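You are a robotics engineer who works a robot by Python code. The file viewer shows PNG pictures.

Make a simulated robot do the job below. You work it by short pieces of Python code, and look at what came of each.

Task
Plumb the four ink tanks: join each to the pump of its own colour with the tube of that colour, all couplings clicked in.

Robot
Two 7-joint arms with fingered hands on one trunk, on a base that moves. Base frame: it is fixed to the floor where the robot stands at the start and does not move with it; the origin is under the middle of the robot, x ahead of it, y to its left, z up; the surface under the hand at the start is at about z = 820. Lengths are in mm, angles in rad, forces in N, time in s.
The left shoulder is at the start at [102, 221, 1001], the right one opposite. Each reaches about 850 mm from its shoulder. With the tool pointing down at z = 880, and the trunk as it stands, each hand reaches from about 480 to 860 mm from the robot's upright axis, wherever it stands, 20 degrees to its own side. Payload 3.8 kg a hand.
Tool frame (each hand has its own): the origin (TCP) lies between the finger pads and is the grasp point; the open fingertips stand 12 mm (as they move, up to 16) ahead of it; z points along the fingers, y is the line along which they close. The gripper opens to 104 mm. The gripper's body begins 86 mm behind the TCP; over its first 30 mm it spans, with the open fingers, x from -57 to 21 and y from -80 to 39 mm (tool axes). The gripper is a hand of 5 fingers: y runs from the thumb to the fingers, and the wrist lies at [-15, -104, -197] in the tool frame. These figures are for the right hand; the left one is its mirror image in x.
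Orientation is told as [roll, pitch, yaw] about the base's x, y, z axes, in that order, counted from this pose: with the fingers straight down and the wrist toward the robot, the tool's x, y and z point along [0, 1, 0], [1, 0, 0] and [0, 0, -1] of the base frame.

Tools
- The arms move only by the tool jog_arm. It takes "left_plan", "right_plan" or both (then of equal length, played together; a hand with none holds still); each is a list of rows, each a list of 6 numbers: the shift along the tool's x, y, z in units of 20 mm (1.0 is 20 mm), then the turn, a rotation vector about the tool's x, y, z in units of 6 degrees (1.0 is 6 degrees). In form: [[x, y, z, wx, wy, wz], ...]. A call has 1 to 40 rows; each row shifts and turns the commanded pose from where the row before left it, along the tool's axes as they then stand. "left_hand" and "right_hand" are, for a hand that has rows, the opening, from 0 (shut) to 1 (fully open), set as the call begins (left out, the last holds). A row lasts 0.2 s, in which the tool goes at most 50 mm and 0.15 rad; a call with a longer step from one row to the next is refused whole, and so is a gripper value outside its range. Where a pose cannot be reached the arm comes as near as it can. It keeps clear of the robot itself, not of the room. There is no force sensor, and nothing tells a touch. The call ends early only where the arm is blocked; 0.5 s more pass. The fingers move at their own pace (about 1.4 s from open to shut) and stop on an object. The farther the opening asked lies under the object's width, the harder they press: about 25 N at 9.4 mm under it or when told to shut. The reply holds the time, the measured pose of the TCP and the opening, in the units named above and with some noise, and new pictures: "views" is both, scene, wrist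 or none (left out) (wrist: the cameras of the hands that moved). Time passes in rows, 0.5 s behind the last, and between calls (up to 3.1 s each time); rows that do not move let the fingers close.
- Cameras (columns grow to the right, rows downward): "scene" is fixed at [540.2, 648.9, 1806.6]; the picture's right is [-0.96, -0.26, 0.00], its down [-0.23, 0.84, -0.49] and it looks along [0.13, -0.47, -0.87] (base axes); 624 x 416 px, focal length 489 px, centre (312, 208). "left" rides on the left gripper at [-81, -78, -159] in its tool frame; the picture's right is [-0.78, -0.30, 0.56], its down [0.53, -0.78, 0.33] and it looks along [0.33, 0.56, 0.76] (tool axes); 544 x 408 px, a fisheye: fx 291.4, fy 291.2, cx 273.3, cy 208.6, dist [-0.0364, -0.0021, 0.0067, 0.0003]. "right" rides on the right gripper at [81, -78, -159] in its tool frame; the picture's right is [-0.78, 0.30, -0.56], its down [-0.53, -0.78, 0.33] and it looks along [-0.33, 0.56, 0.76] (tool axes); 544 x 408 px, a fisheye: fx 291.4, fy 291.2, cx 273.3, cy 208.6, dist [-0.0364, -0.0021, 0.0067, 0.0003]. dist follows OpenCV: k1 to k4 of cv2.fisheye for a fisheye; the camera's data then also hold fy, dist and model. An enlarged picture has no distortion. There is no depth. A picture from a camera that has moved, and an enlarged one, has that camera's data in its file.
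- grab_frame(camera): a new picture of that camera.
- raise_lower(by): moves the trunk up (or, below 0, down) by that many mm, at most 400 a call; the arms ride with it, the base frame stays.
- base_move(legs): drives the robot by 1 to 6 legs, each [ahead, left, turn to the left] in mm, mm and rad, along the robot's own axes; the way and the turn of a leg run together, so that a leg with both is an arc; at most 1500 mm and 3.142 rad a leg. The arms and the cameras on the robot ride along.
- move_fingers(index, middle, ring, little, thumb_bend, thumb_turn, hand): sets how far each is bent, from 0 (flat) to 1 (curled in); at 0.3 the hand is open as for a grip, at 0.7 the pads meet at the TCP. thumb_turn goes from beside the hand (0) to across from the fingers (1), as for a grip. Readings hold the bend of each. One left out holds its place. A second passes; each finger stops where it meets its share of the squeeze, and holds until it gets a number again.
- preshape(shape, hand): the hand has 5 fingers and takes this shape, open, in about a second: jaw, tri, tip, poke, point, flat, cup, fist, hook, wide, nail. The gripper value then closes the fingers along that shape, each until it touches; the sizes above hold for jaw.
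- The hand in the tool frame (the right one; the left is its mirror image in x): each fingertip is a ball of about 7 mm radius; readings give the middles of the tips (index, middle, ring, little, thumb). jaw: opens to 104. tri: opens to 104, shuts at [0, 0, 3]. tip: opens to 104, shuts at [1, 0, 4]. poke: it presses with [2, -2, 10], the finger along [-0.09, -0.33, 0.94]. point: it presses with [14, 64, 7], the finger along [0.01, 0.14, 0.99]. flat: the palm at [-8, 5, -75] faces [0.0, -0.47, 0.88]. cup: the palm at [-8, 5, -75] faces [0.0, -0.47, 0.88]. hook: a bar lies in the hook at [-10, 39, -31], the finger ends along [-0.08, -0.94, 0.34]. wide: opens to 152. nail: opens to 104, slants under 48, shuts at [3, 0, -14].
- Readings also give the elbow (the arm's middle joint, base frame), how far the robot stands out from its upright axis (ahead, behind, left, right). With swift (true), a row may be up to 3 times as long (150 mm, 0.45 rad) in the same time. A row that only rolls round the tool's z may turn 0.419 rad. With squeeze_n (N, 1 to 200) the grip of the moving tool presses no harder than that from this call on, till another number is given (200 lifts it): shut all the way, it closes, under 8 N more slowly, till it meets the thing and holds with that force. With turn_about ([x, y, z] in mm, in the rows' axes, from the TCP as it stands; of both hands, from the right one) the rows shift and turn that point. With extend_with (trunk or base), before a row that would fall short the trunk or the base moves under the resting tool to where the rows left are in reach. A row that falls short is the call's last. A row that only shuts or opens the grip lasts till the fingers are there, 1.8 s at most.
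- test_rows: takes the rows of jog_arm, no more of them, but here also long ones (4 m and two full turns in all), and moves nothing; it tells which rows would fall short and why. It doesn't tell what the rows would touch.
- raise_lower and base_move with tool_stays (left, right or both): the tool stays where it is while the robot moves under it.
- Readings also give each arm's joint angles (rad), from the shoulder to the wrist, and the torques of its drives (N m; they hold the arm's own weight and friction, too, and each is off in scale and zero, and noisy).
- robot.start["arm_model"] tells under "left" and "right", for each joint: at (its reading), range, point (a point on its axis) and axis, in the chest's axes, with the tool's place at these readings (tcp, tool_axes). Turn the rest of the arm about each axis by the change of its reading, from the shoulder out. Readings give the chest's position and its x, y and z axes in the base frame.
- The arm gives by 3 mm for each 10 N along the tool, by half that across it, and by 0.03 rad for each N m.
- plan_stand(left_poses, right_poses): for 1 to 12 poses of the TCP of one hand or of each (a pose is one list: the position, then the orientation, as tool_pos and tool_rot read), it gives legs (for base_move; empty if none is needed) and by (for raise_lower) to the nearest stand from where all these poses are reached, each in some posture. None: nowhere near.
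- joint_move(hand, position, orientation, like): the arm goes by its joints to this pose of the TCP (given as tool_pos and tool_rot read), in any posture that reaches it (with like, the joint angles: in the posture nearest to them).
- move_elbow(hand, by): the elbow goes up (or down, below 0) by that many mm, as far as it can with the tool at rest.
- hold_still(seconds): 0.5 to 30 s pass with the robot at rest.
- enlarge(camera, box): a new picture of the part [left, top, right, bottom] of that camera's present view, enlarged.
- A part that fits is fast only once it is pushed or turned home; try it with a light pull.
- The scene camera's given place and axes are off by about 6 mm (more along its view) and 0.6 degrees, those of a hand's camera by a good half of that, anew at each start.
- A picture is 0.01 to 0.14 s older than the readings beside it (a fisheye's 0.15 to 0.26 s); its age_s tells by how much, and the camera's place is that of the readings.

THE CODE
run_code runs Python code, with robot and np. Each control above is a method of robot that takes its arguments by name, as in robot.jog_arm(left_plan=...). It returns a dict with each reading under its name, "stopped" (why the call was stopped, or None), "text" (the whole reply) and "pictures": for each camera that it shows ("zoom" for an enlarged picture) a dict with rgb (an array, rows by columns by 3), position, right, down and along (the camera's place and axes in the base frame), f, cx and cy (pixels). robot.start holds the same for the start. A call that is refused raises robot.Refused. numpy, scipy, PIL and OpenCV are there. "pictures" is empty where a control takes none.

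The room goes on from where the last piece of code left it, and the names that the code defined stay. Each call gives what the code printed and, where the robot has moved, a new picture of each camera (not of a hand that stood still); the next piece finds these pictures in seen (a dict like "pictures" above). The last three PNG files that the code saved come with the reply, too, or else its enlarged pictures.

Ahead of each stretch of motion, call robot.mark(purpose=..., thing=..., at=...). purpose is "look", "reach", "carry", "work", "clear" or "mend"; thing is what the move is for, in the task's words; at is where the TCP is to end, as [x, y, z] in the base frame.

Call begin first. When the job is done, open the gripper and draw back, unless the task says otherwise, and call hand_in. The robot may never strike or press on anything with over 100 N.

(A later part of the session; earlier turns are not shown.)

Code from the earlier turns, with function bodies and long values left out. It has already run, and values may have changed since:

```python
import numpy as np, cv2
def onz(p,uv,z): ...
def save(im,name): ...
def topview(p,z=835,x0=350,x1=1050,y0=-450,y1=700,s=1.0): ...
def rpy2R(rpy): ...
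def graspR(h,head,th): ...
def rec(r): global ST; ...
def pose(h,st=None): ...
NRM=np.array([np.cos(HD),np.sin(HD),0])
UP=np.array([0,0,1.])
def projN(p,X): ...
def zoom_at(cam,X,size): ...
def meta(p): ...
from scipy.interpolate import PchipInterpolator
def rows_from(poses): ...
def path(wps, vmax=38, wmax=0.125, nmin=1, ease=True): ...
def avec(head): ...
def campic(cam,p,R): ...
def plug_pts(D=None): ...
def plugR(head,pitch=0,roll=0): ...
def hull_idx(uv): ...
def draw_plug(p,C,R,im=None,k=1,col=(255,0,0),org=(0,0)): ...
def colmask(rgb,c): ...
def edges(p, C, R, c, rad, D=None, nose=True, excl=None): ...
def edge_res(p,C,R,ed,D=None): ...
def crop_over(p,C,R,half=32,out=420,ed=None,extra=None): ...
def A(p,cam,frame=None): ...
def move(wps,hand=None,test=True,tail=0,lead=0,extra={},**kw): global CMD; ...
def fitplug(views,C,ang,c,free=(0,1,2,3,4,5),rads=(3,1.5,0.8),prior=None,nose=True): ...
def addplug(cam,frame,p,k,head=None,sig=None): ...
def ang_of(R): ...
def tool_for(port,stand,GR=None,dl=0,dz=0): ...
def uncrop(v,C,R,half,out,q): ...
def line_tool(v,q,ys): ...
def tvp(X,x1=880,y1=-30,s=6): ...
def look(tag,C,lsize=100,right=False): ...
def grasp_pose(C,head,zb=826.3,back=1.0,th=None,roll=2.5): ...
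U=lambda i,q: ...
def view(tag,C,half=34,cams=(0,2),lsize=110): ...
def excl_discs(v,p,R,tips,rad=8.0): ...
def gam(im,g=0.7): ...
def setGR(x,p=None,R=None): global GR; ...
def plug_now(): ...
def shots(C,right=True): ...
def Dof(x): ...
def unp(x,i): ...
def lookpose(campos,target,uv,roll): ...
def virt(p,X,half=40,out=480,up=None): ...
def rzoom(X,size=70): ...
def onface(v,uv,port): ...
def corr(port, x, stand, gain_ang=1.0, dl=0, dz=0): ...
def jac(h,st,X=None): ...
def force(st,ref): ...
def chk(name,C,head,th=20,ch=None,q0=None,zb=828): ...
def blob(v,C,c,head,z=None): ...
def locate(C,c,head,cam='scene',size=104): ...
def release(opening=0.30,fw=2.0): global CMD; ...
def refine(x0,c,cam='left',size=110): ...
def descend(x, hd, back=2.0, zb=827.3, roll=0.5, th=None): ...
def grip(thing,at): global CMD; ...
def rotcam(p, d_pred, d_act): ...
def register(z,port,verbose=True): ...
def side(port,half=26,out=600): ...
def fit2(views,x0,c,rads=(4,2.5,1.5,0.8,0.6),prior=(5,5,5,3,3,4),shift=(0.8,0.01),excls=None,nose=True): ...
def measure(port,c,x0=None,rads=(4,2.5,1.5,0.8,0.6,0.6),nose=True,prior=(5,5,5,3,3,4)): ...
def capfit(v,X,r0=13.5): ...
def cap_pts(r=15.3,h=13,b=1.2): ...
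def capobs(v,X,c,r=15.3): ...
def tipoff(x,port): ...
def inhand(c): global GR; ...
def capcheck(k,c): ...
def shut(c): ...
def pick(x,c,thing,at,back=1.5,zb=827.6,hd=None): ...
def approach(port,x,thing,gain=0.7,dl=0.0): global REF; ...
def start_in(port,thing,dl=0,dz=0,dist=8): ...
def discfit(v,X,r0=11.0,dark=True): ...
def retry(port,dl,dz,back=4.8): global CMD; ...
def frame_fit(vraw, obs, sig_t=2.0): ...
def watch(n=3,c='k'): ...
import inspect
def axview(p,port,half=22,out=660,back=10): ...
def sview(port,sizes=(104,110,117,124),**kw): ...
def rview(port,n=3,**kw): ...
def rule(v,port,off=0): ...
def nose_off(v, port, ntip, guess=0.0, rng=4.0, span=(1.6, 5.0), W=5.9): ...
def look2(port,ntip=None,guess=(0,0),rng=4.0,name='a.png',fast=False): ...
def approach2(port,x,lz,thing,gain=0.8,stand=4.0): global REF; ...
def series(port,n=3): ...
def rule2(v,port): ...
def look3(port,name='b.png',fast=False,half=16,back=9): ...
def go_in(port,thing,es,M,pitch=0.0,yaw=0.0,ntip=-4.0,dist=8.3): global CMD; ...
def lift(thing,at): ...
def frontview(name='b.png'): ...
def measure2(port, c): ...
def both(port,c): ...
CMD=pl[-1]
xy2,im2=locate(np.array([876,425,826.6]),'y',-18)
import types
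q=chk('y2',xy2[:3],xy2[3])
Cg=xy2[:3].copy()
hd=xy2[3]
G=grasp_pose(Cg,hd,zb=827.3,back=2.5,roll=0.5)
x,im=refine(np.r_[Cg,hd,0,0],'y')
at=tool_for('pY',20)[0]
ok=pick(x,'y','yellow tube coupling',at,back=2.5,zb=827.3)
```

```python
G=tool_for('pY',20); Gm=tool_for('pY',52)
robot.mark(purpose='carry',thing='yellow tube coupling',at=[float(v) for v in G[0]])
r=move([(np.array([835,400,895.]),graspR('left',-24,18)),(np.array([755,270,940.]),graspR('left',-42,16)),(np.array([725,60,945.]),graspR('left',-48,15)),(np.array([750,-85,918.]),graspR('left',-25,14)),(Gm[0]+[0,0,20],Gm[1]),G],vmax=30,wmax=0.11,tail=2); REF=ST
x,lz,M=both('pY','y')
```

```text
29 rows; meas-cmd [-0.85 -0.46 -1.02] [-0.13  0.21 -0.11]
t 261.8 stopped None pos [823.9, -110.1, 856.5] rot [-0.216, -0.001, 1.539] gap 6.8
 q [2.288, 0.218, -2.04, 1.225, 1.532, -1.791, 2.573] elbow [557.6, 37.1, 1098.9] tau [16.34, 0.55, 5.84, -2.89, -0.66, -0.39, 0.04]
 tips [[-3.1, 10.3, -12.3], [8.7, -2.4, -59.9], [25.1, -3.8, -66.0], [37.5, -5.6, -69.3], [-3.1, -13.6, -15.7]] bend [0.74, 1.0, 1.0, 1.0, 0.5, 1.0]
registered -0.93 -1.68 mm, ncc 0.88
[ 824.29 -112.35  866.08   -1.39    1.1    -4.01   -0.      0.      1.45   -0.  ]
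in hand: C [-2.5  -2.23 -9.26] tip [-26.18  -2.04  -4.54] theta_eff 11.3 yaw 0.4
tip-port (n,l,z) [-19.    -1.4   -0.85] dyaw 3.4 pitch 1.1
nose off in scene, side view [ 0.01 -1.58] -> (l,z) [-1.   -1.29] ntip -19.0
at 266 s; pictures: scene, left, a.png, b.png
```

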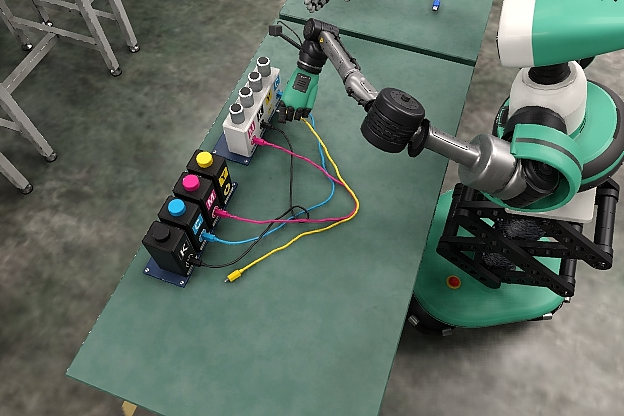

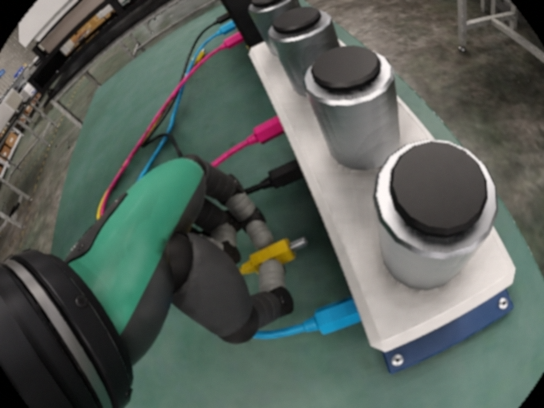

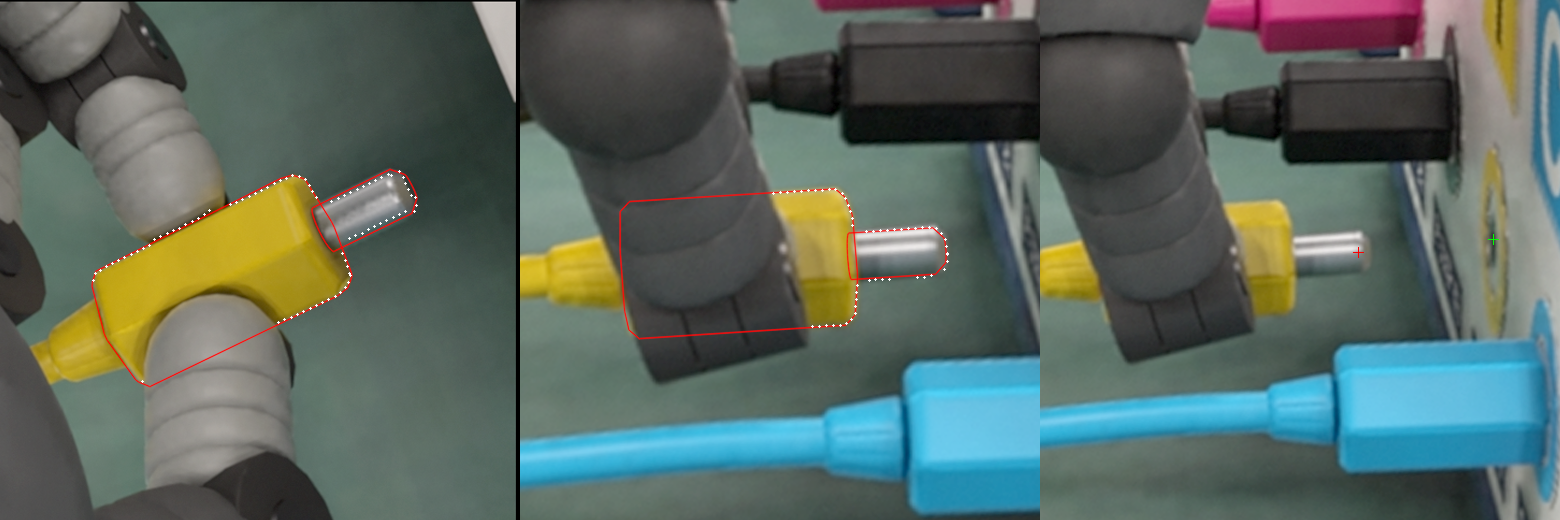

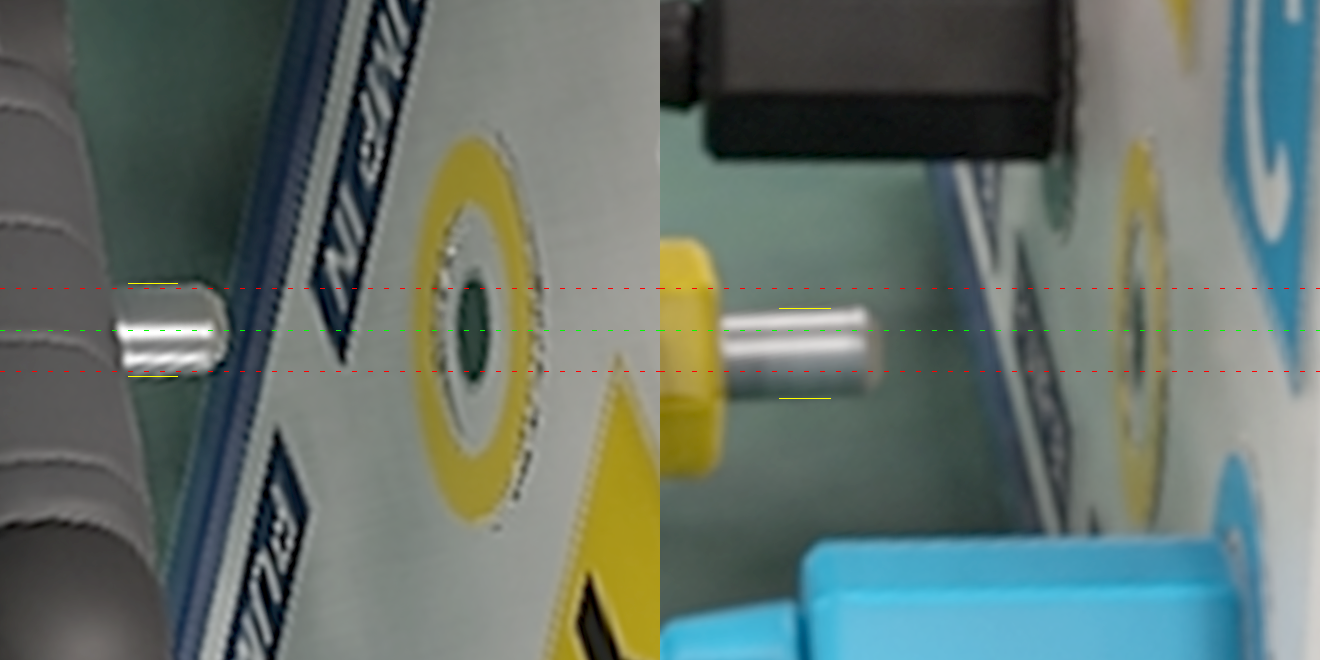

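```python
lz=np.linalg.solve(M,[0.05,-1.35]); print(lz)
approach2('pY',x,lz,'yellow tube coupling',gain=0.7,stand=5.3)
M=look3('pY')
```

```text
[-0.81 -1.12]
6 rows; meas-cmd [ 0.55 -0.76 -1.08] [-0.1   0.13  0.02]
t 266.9 stopped None pos [839.0, -109.7, 857.9] rot [-0.204, -0.002, 1.5] gap 7.5
 q [2.274, 0.199, -2.039, 1.161, 1.511, -1.77, 2.492] elbow [559.8, 34.2, 1092.4] tau [16.68, 0.34, 5.51, -3.28, -0.66, -0.42, -0.01]
 tips [[-3.1, 10.3, -12.3], [8.7, -2.4, -59.9], [25.1, -3.8, -66.0], [37.5, -5.6, -69.3], [-3.1, -13.6, -15.7]] bend [0.74, 1.0, 1.0, 1.0, 0.5, 1.0]
M [[0.79, -0.62], [0.39, 0.92]] took 14.4 px/mm 20.0
at 267 s; pictures: scene, left, b.png
```

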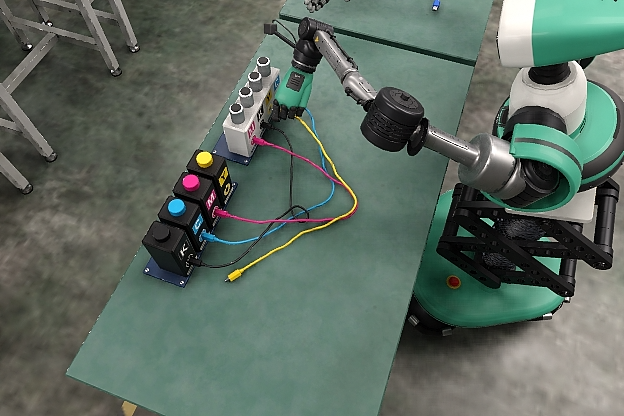

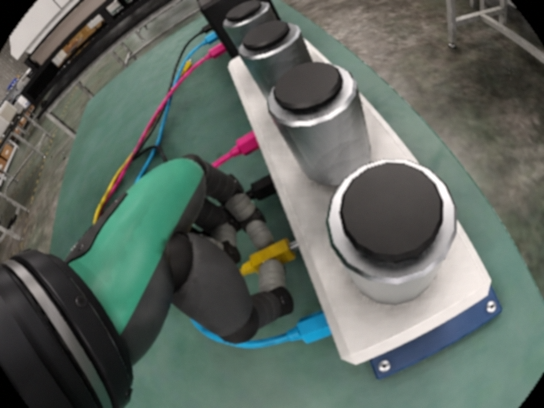

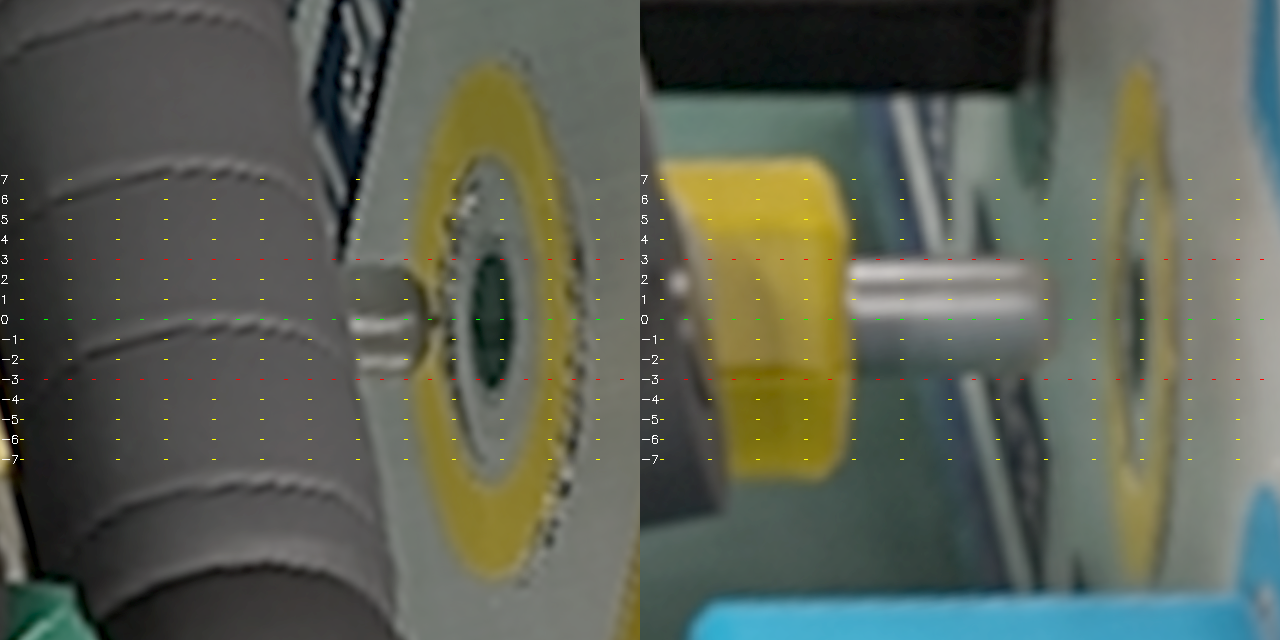

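```python
vr=start_in('pY','yellow tube coupling',dl=0,dz=-0.1,dist=8.3)
```

```text
6 rows; meas-cmd [-1.72 -1.07 -0.58] [-0.1   0.13  0.02]
t 268.6 stopped None pos [845.0, -110.7, 858.3] rot [-0.204, -0.002, 1.5] gap 7.7
 q [2.26, 0.18, -2.039, 1.108, 1.504, -1.766, 2.464] elbow [560.3, 28.9, 1090.4] tau [17.64, 0.68, 5.7, -4.08, -1.16, 0.04, 0.07]
 tips [[-3.2, 9.6, -13.4], [8.7, -2.4, -59.9], [25.1, -3.8, -66.0], [37.5, -5.6, -69.3], [-3.1, -13.6, -15.7]] bend [0.74, 1.0, 1.0, 1.0, 0.5, 1.0]
registered -0.49 -1.38 mm, ncc 0.84
pred tip-port (n,l,z) [ 2.15 -1.21  0.65] ang [-3.63  0.42] F [ 2.95 -0.21  0.8 ]
at 269 s; pictures: scene, left, a.png
```

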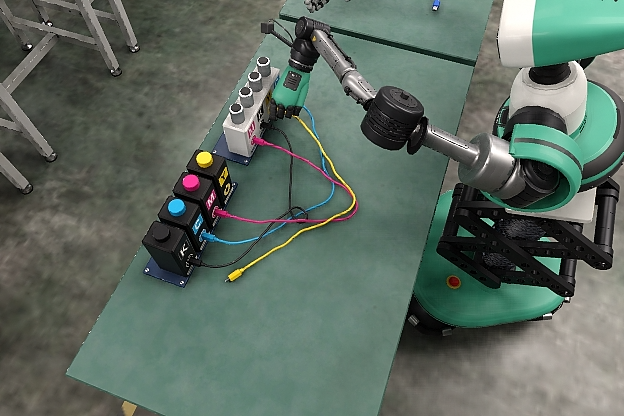

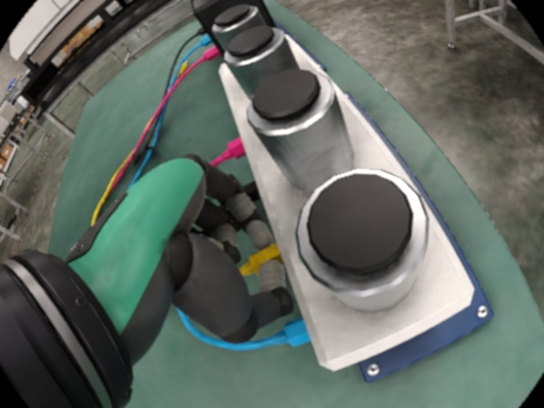

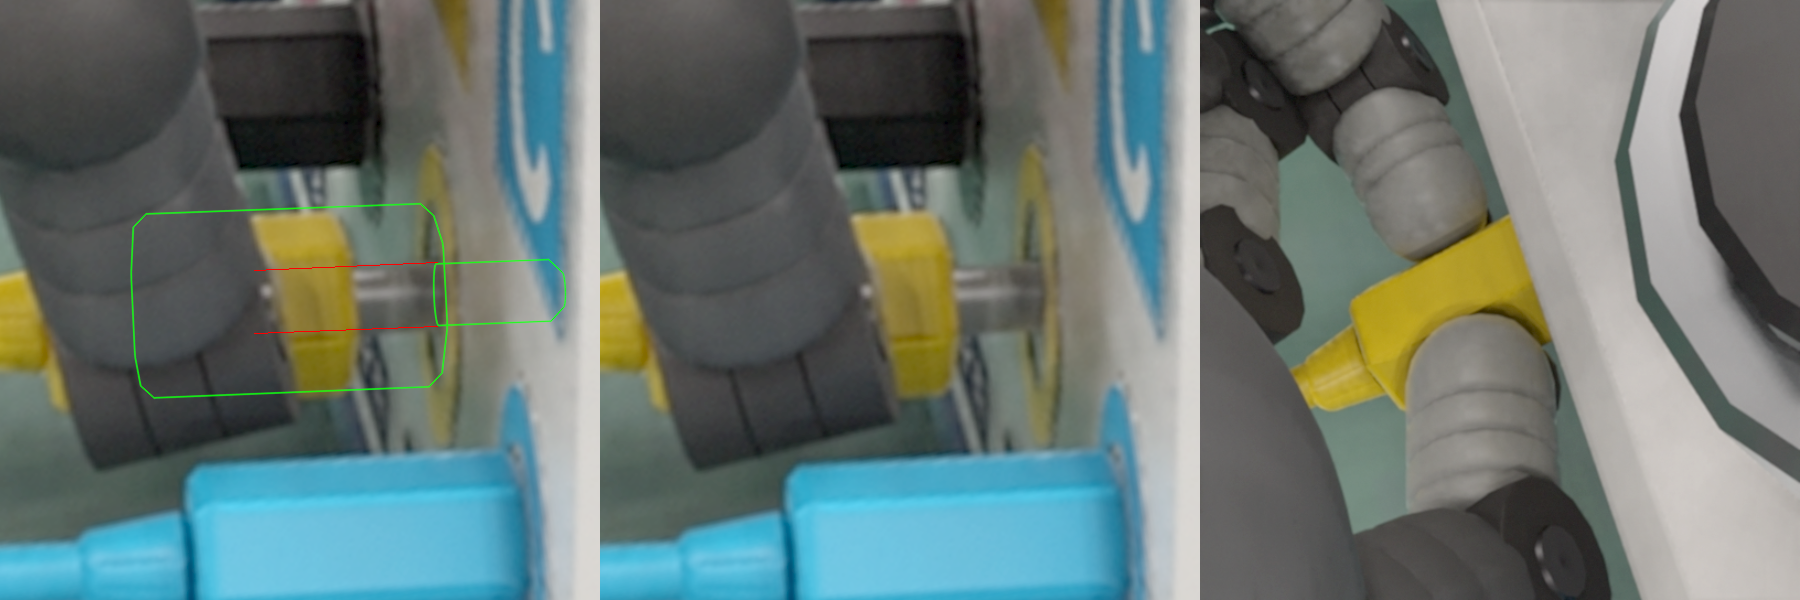

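```python
r=move([(CMD[0]+NRM*14.5,CMD[1])],vmax=3.5,tail=1,hand=0.0,extra=dict(squeeze_n=22)); print(force(ST,REF))
vr=side('pY')
```

```text
7 rows; meas-cmd [-5.47  0.34  0.42] [-0.04  0.13  0.19]
t 270.2 stopped None pos [855.7, -110.5, 859.3] rot [-0.204, -0.003, 1.503] gap 6.6
 q [2.236, 0.143, -2.039, 1.016, 1.492, -1.761, 2.416] elbow [563.2, 18.0, 1082.6] tau [20.09, 1.38, 5.74, -5.22, -2.56, 2.25, 0.38]
 tips [[-2.5, 10.3, -12.5], [8.7, -2.4, -59.9], [25.1, -3.8, -66.0], [37.5, -5.6, -69.3], [-1.3, -13.4, -13.8]] bend [0.74, 1.0, 1.0, 1.0, 0.5, 1.0]
[14.49 -2.06  0.64]
registered 1.22 -0.14 mm, ncc 0.78
pred tip-port (n,l,z) [12.8  -0.06  1.65] ang [-3.45  0.42] F [14.49 -2.06  0.64]
at 270 s; pictures: scene, left, a.png
```

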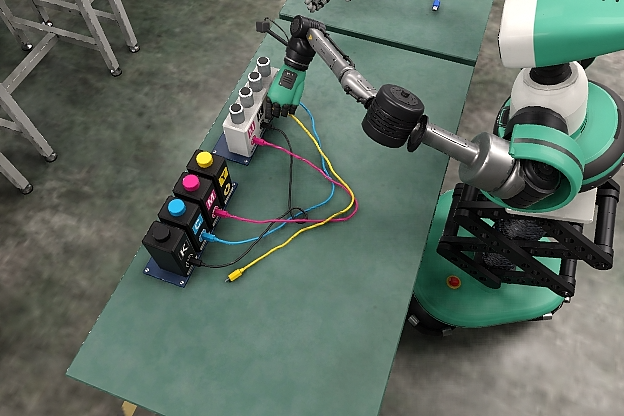

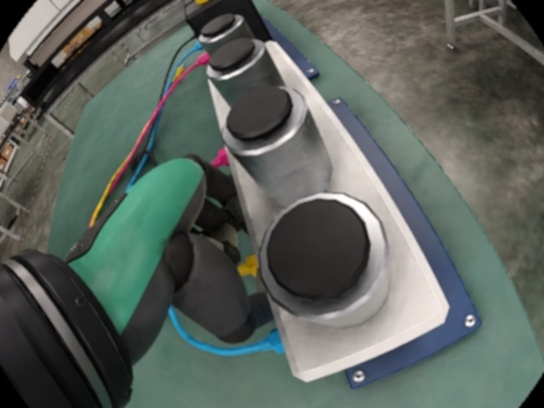

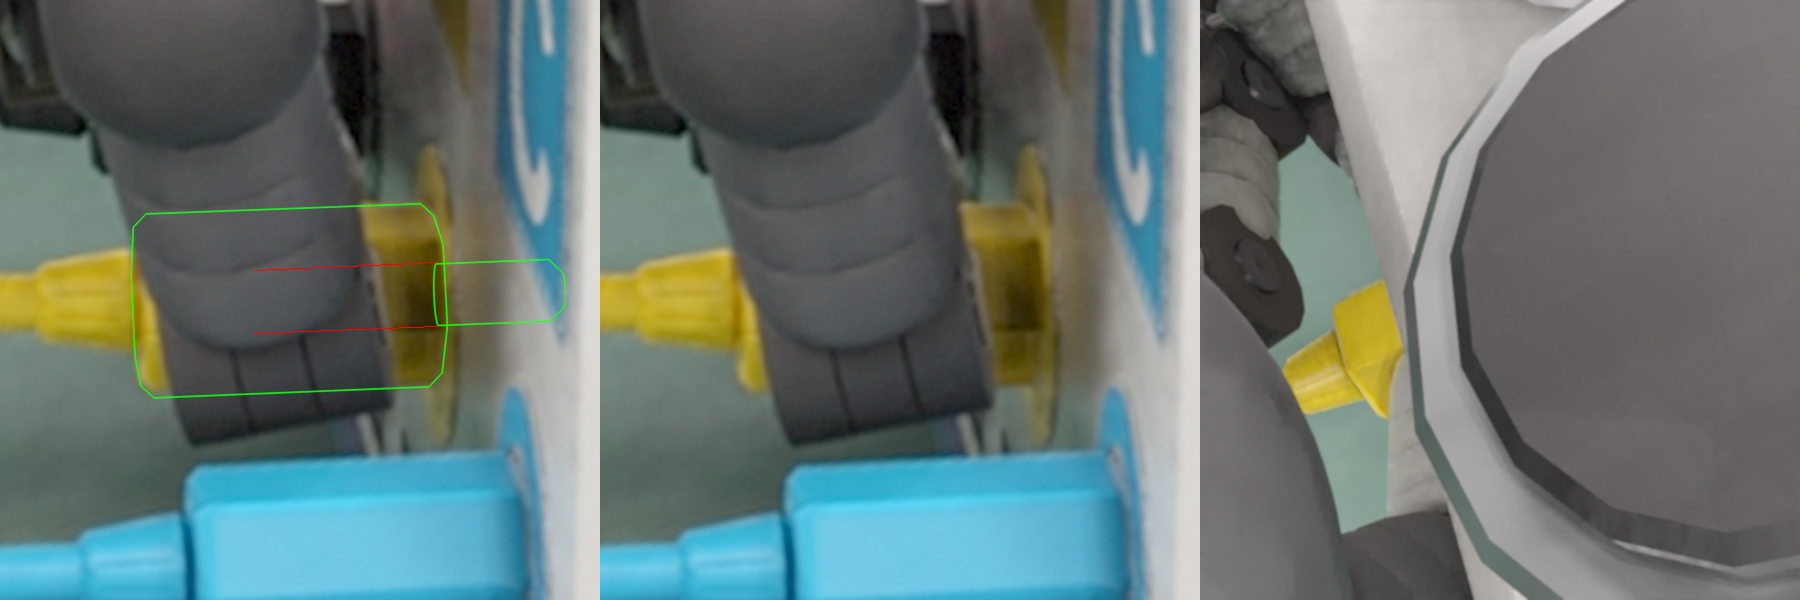

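```python
r=move([(CMD[0]-NRM*9.0,CMD[1])],vmax=4.6,ease=False,tail=1); print(force(ST,REF))
vr=side('pY')
xy1,im1=locate((234,275),'y',55); save(gam(im1,0.8),'c.png')
S=A(robot.grab_frame(camera='scene')['pictures']['scene'],'scene'); save(topview(S,z=823,x0=520,x1=1000,y0=-250,y1=500,s=1.9),'b.png')
for th in (20,10,28): chk('y1 th%d'%th,xy1[:3],xy1[3],th=th)
for d in (8,16): chk('y1 -%d'%d,xy1[:3],xy1[3]-d)
Gy=grasp_pose(xy1[:3],xy1[3]); print('wrist',Gy[0]+Gy[1]@np.array([15,-104,-197]),'cam',Gy[0]+Gy[1]@np.array([-81,-78,-159]))
```

```text
3 rows; meas-cmd [ 2.29 -0.61 -0.08] [-0.13 -0.27 -0.04]
t 271.0 stopped None pos [854.5, -110.7, 858.8] rot [-0.211, -0.002, 1.499] gap 6.5
 q [2.246, 0.166, -2.032, 1.065, 1.489, -1.763, 2.438] elbow [563.2, 20.1, 1090.6] tau [16.1, 0.69, 5.34, -2.13, 0.21, -1.16, -0.16]
 tips [[-2.5, 10.3, -12.5], [8.7, -2.4, -59.9], [25.1, -3.8, -66.0], [37.5, -5.6, -69.3], [-3.5, -12.5, -13.9]] bend [0.75, 1.0, 1.0, 1.0, 0.5, 1.0]
[-5.    0.13 -0.6 ]
registered -1.66 -2.07 mm, ncc 0.8
pred tip-port (n,l,z) [11.54 -0.45  1.32] ang [-3.68  0.82] F [-5.    0.13 -0.6 ]
plug [809.74 315.76 826.64  53.76   0.     0.  ]
y1 th20 [ 2.09  0.82 -2.    0.89  1.27 -1.86  2.7 ] err 0.0 margin 0.15 elbow [ 518.  202. 1031.]
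y1 th10 [ 2.05  0.7  -2.    0.6   1.38 -1.89  2.46] err 0.0 margin 0.12 elbow [ 537.  173. 1025.]
y1 th28 [ 2.07  0.88 -1.94  1.03  1.13 -1.87  2.85] err 0.0 margin 0.14 elbow [ 508.  215. 1024.]
y1 -8 [ 2.1   0.91 -1.95  1.04  1.18 -1.83  2.64] err 0.0 margin 0.18 elbow [ 502.  222. 1030.]
y1 -16 [ 2.09  0.99 -1.89  1.17  1.09 -1.8   2.56] err 0.0 margin 0.21 elbow [ 486.  239. 1026.]
wrist [850.87 186.26 987.61] cam [890.84 284.93 985.87]
at 271 s; pictures: scene, a.png, c.png, b.png
```

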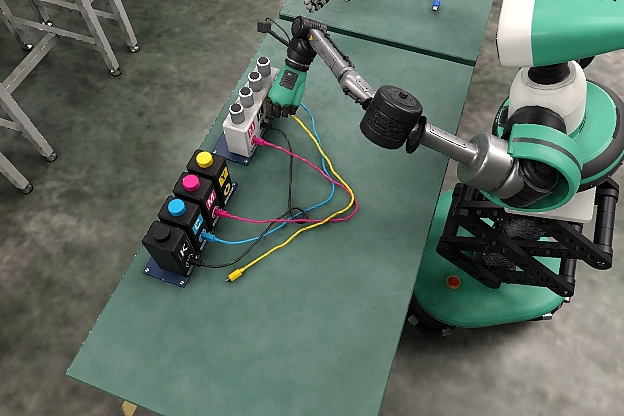

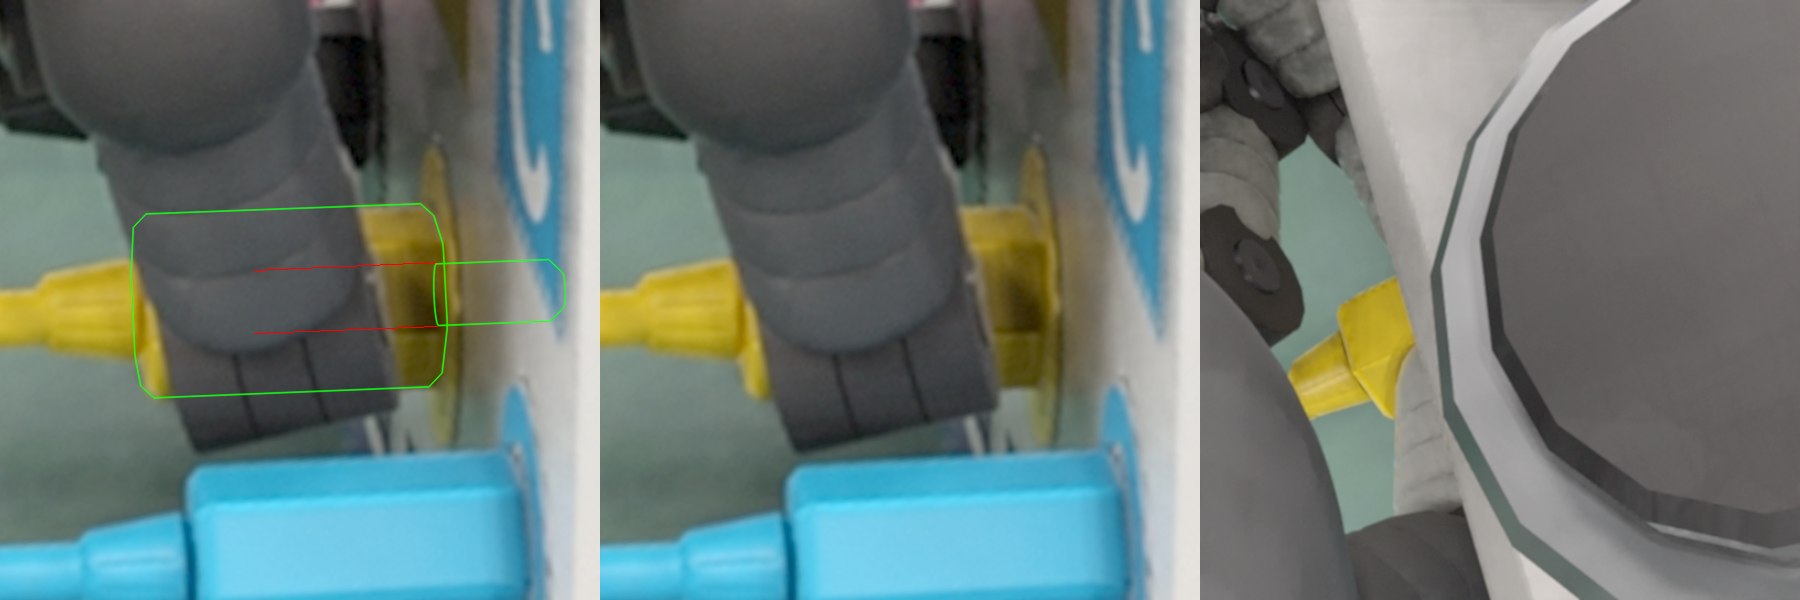

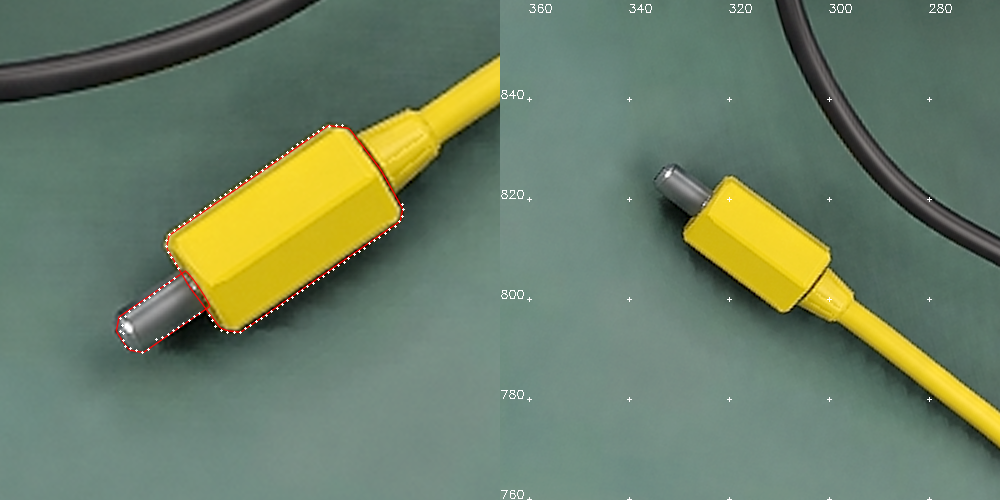

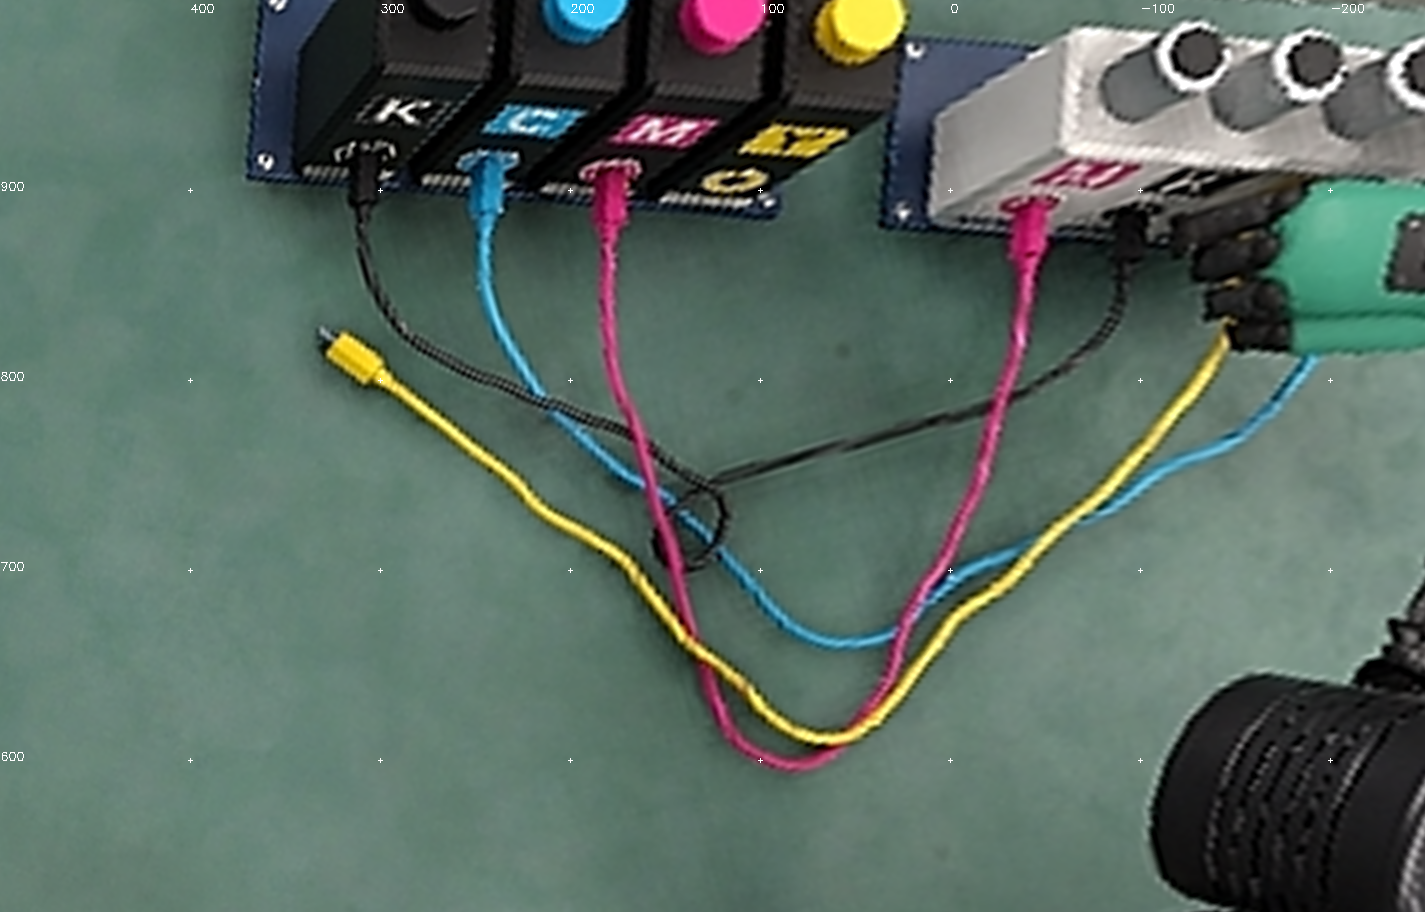

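```python
Xy=np.array([810,290,845.])
ZS=A(zoom_at('scene',Xy,130),'scene'); save(gam(ZS['rgb'],0.7),'a.png')
zr=register(rzoom(Xy,90),'tC'); save(gam(virt(zr,Xy,half=130,out=900)['rgb'],0.6),'b.png')
L=A(robot.grab_frame(camera='left')['pictures']['left'],'left'); print(projN(L,Xy))
ZL=A(zoom_at('left',Xy,100),'left'); save(gam(cv2.resize(ZL['rgb'],None,fx=1.6,fy=1.6,interpolation=cv2.INTER_CUBIC),0.6),'c.png')
```

```text
registered 5.1 -5.58 mm, ncc 0.11
[172.81  71.26]
at 271 s; pictures: a.png, b.png, c.png
```

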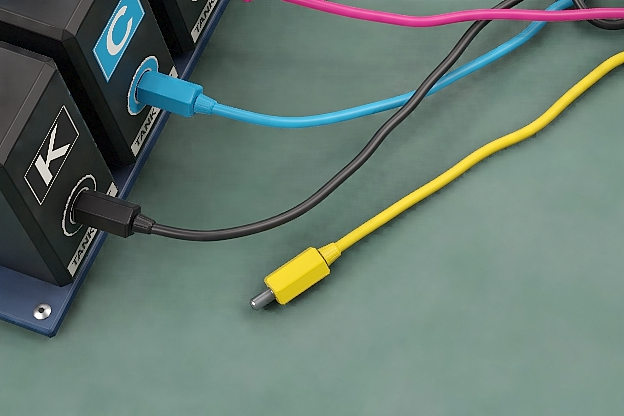

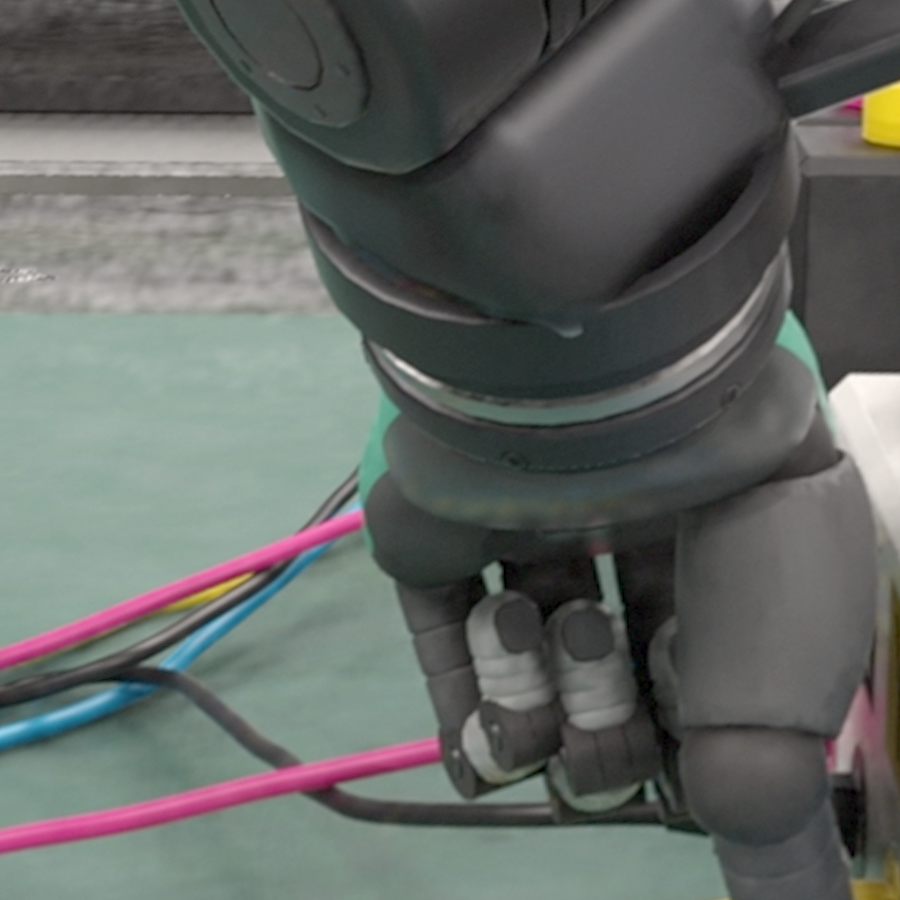

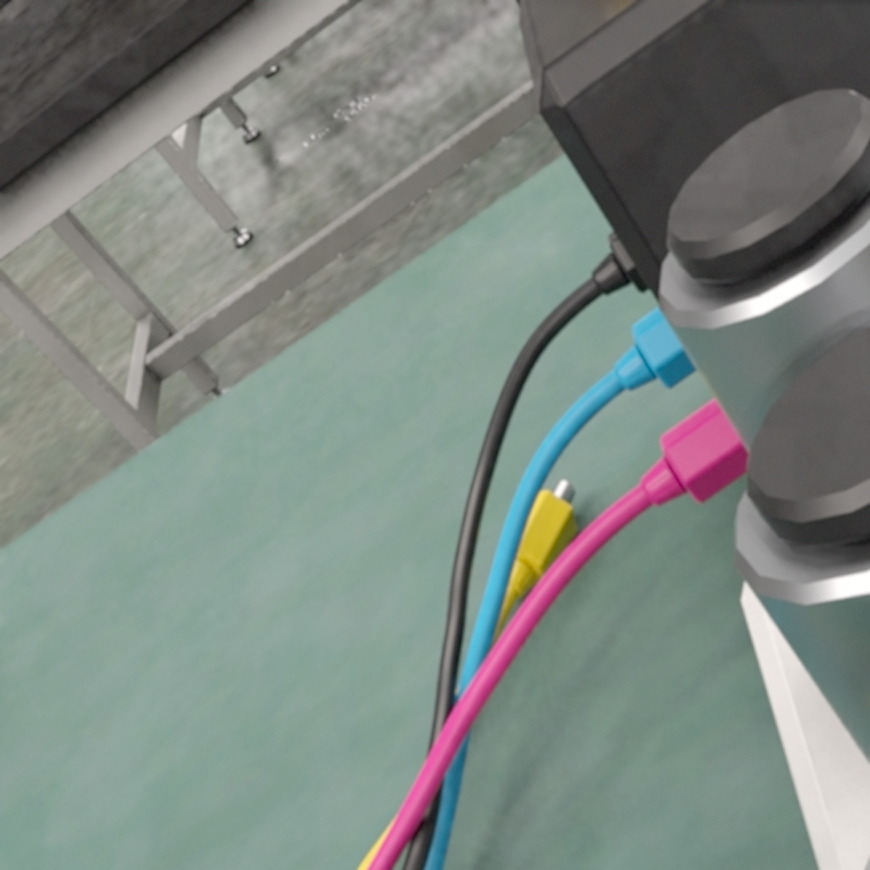

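```python
def tri_curve(pa,uva,pb,uvb):
    cb=np.array(uvb,float); t=np.linspace(0,len(cb)-1,400); cb=np.c_[PchipInterpolator(np.arange(len(cb)),cb)(t)]
    out=[]
    for uv in uva:
        zs=np.arange(815,900,0.25); X=np.array([onz(pa,uv,z) for z in zs]); q=projN(pb,X)
        d=np.linalg.norm(q[:,None]-cb[None],axis=2).min(1); out.append(np.r_[X[d.argmin()],d.min()])
    return np.array(out)
BK=tri_curve(ZS,[(155,229),(200,236),(240,232),(280,219),(320,195),(360,160),(400,117),(440,72),(480,28)],ZL,np.array([(610,277),(598,287),(560,318),(525,361),(497,430),(475,500),(460,580),(452,660),(440,730),(425,830)])/1.6)
CY=tri_curve(ZS,[(220,109),(260,120),(300,122),(350,114),(400,100),(450,78)],ZL,np.array([(630,372),(612,385),(575,418),(540,462),(512,530),(490,610),(465,690),(450,780),(435,860)])/1.6)
a=avec(xy1[3]); l=avec(xy1[3]+90)
for P_ in list(BK)+list(CY): d=P_[:3]-xy1[:3]; print(P_.round(1),'along,left,up',round(d@a),round(d@l),round(d[2]))
print(projN(ZL,xy1[:3])*1.6)
```

```text
[865.9 325.4 865.5   0.3] along,left,up 41 -40 39
[846.2 323.  864.8   0.3] along,left,up 27 -25 38
[831.1 315.5 861.8   0.5] along,left,up 12 -17 35
[817.7 303.4 857.2   0.2] along,left,up -5 -14 31
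[805.7 286.6 853.8   0.4] along,left,up -26 -14 27
[795.2 264.5 850.5   0.4] along,left,up -50 -19 24
[785.8 237.8 846.8   0.2] along,left,up -77 -27 20
[776.  210.3 844.8   0.3] along,left,up -105 -35 18
[765.9 182.4 842.2   0.4] along,left,up -133 -44 16
[859.3 264.  866.2   0.2] along,left,up -12 -71 40
[840.9 263.5 864.2   0.2] along,left,up -24 -56 38
[824.7 257.9 860.    0.3] along,left,up -38 -46 33
[806.6 244.8 852.2   0.1] along,left,up -59 -39 26
[789.  229.  845.2   0.4] along,left,up -82 -35 19
[772.5 208.5 837.    0.4] along,left,up -109 -33 10
[537.29 537.07]
at 271 s; pictures: none, as the robot has not moved
```

```python
release(opening=0.18)
xy1,im1=locate(xy1[:3],'y',54)
hdy=xy1[3]-7; G=grasp_pose(xy1[:3],hdy,zb=827.3,back=2.5,roll=0.5); ly=avec(hdy+90)
robot.mark(purpose='reach',thing='yellow tube coupling',at=[float(v) for v in G[0]])
Hs=(G[0]+ly*50+UP*19,G[1]); print(Hs[0])
r=move([(np.array([800,-40,918.]),graspR('left',2,16)),(np.array([765,150,928.]),graspR('left',22,20)),(np.array([765,325,905.]),graspR('left',42,20)),(Hs[0]+UP*25+ly*3,Hs[1]),Hs],hand=0.23,tail=1)
zl=A(zoom_at('left',xy1[:3]+UP*15,170),'left'); save(gam(zl['rgb'],0.6),'a.png')
zr=rzoom(xy1[:3]+UP*70,120); save(gam(virt(zr,xy1[:3]+UP*70,half=170,out=900)['rgb'],0.6),'b.png')
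save(gam(zoom_at('scene',xy1[:3]+UP*50,170)['rgb'],0.7),'c.png')
```

```text
t 272.4 stopped None pos [839.3, -110.2, 885.6] rot [-0.209, 0.0, 1.501] gap 18.7
 q [2.311, 0.192, -2.028, 1.129, 1.527, -1.801, 2.45] elbow [555.1, 32.2, 1107.4] tau [16.36, 0.33, 5.49, -3.49, -0.56, -0.53, -0.08]
 tips [[-2.0, 17.1, -12.9], [8.9, -3.7, -48.9], [25.2, -8.5, -59.5], [37.0, -7.5, -62.8], [-2.2, -17.8, -15.1]] bend [0.72, 0.94, 0.97, 0.97, 0.5, 1.0]
plug [809.79 315.81 826.64  53.75   0.     0.  ]
[772.16 351.   832.27]
17 rows; meas-cmd [-0.66 -1.8  -0.37] [ 0.13 -0.02 -0.04]
t 276.2 stopped None pos [771.5, 349.2, 831.9] rot [-0.351, -0.01, 2.386] gap 23.6
 q [2.335, 1.025, -2.225, 1.21, 1.264, -1.803, 2.667] elbow [471.6, 248.5, 1057.0] tau [13.6, -4.38, 6.19, -1.73, -0.7, -0.5, -0.01]
 tips [[-2.9, 18.9, -14.3], [8.9, -3.9, -47.3], [24.8, -7.0, -55.0], [36.1, -9.7, -61.6], [-1.7, -19.5, -15.1]] bend [0.72, 0.93, 0.95, 0.96, 0.5, 1.0]
at 276 s; pictures: scene, left, a.png, b.png, c.png
```

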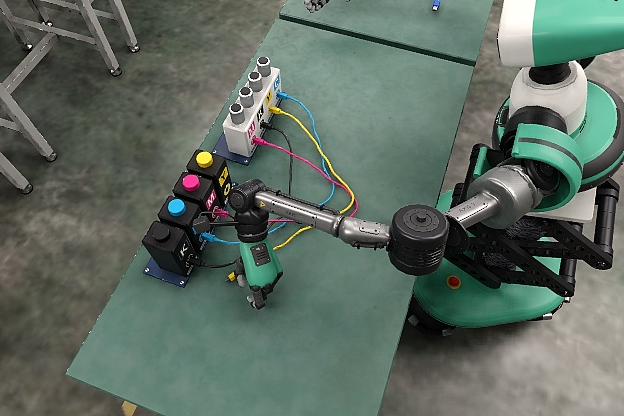

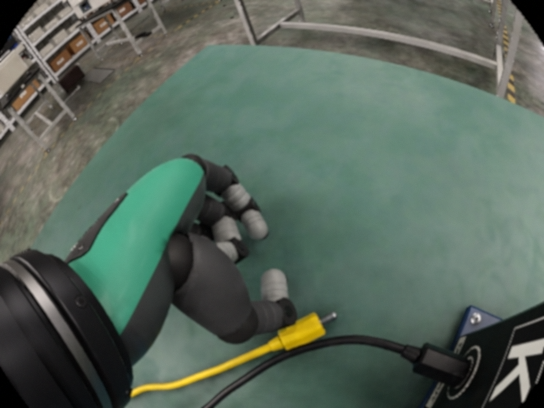

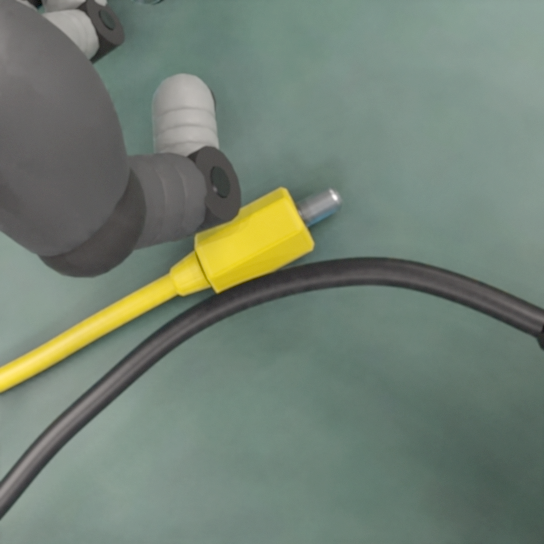

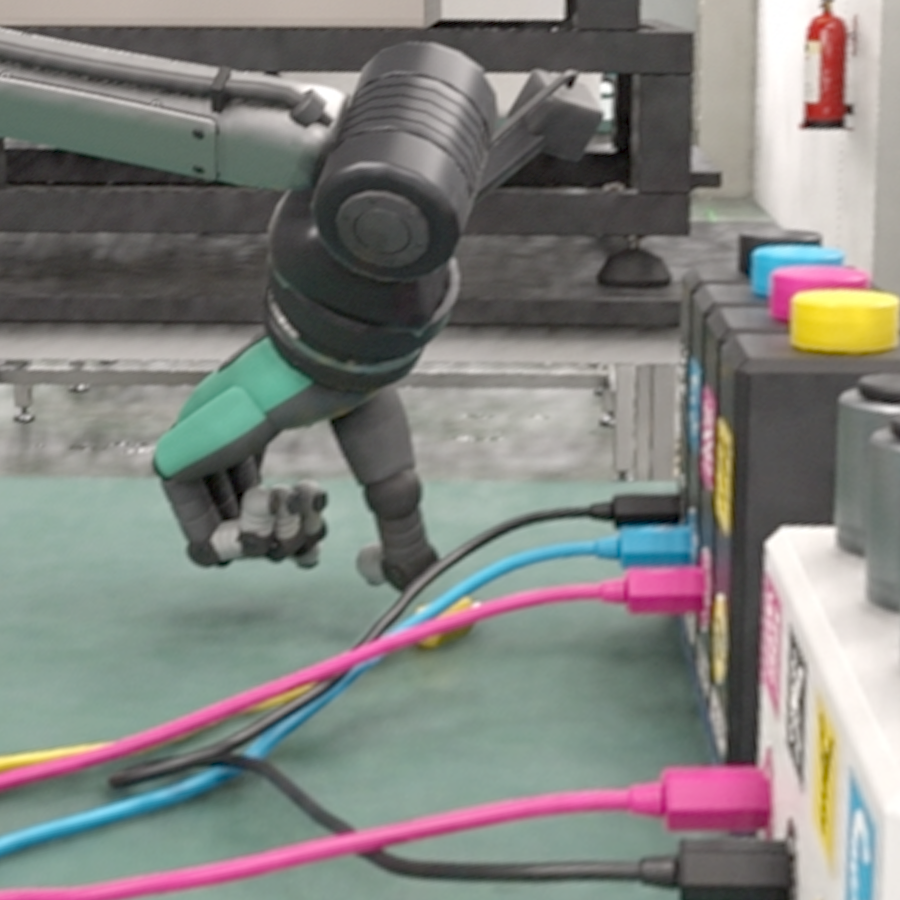

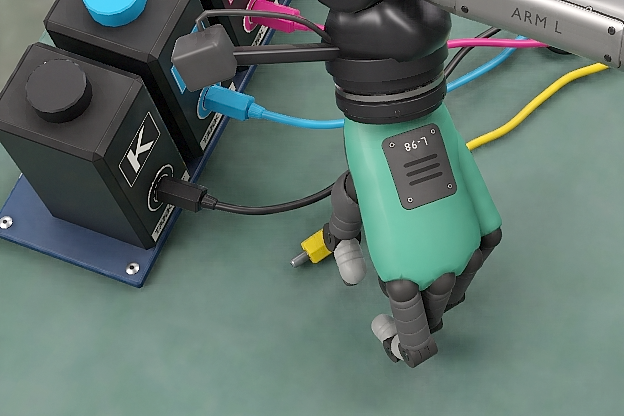

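```python
r=move([(G[0]+ly*20+UP*17,G[1]),(G[0]+UP*15.5,G[1])],vmax=11,tail=2)
x,im=refine(xy1,'y'); save(gam(im,0.8),'a.png')
zr=rzoom(xy1[:3]+UP*70,120); save(gam(virt(zr,xy1[:3]+UP*70,half=170,out=900)['rgb'],0.6),'b.png')
save(gam(zoom_at('scene',xy1[:3]+UP*50,170)['rgb'],0.7),'c.png')
```

```text
8 rows; meas-cmd [-0.48 -0.64 -1.27] [ 0.05 -0.11 -0.04]
t 278.2 stopped None pos [808.1, 316.1, 827.5] rot [-0.351, -0.008, 2.386] gap 24.3
 q [2.231, 0.859, -2.169, 1.031, 1.319, -1.796, 2.663] elbow [501.7, 214.6, 1052.0] tau [14.94, -3.83, 5.91, -1.62, -0.35, -0.26, -0.09]
 tips [[-2.9, 18.9, -14.3], [8.9, -3.9, -47.3], [24.8, -7.0, -55.0], [36.1, -9.7, -61.6], [-3.5, -20.7, -14.6]] bend [0.72, 0.93, 0.95, 0.96, 0.5, 1.0]
refined [810.21 314.17 826.64  53.09   0.     0.  ] shift [ 0.42 -1.65  0.   -0.66]
at 278 s; pictures: scene, left, a.png, b.png, c.png
```

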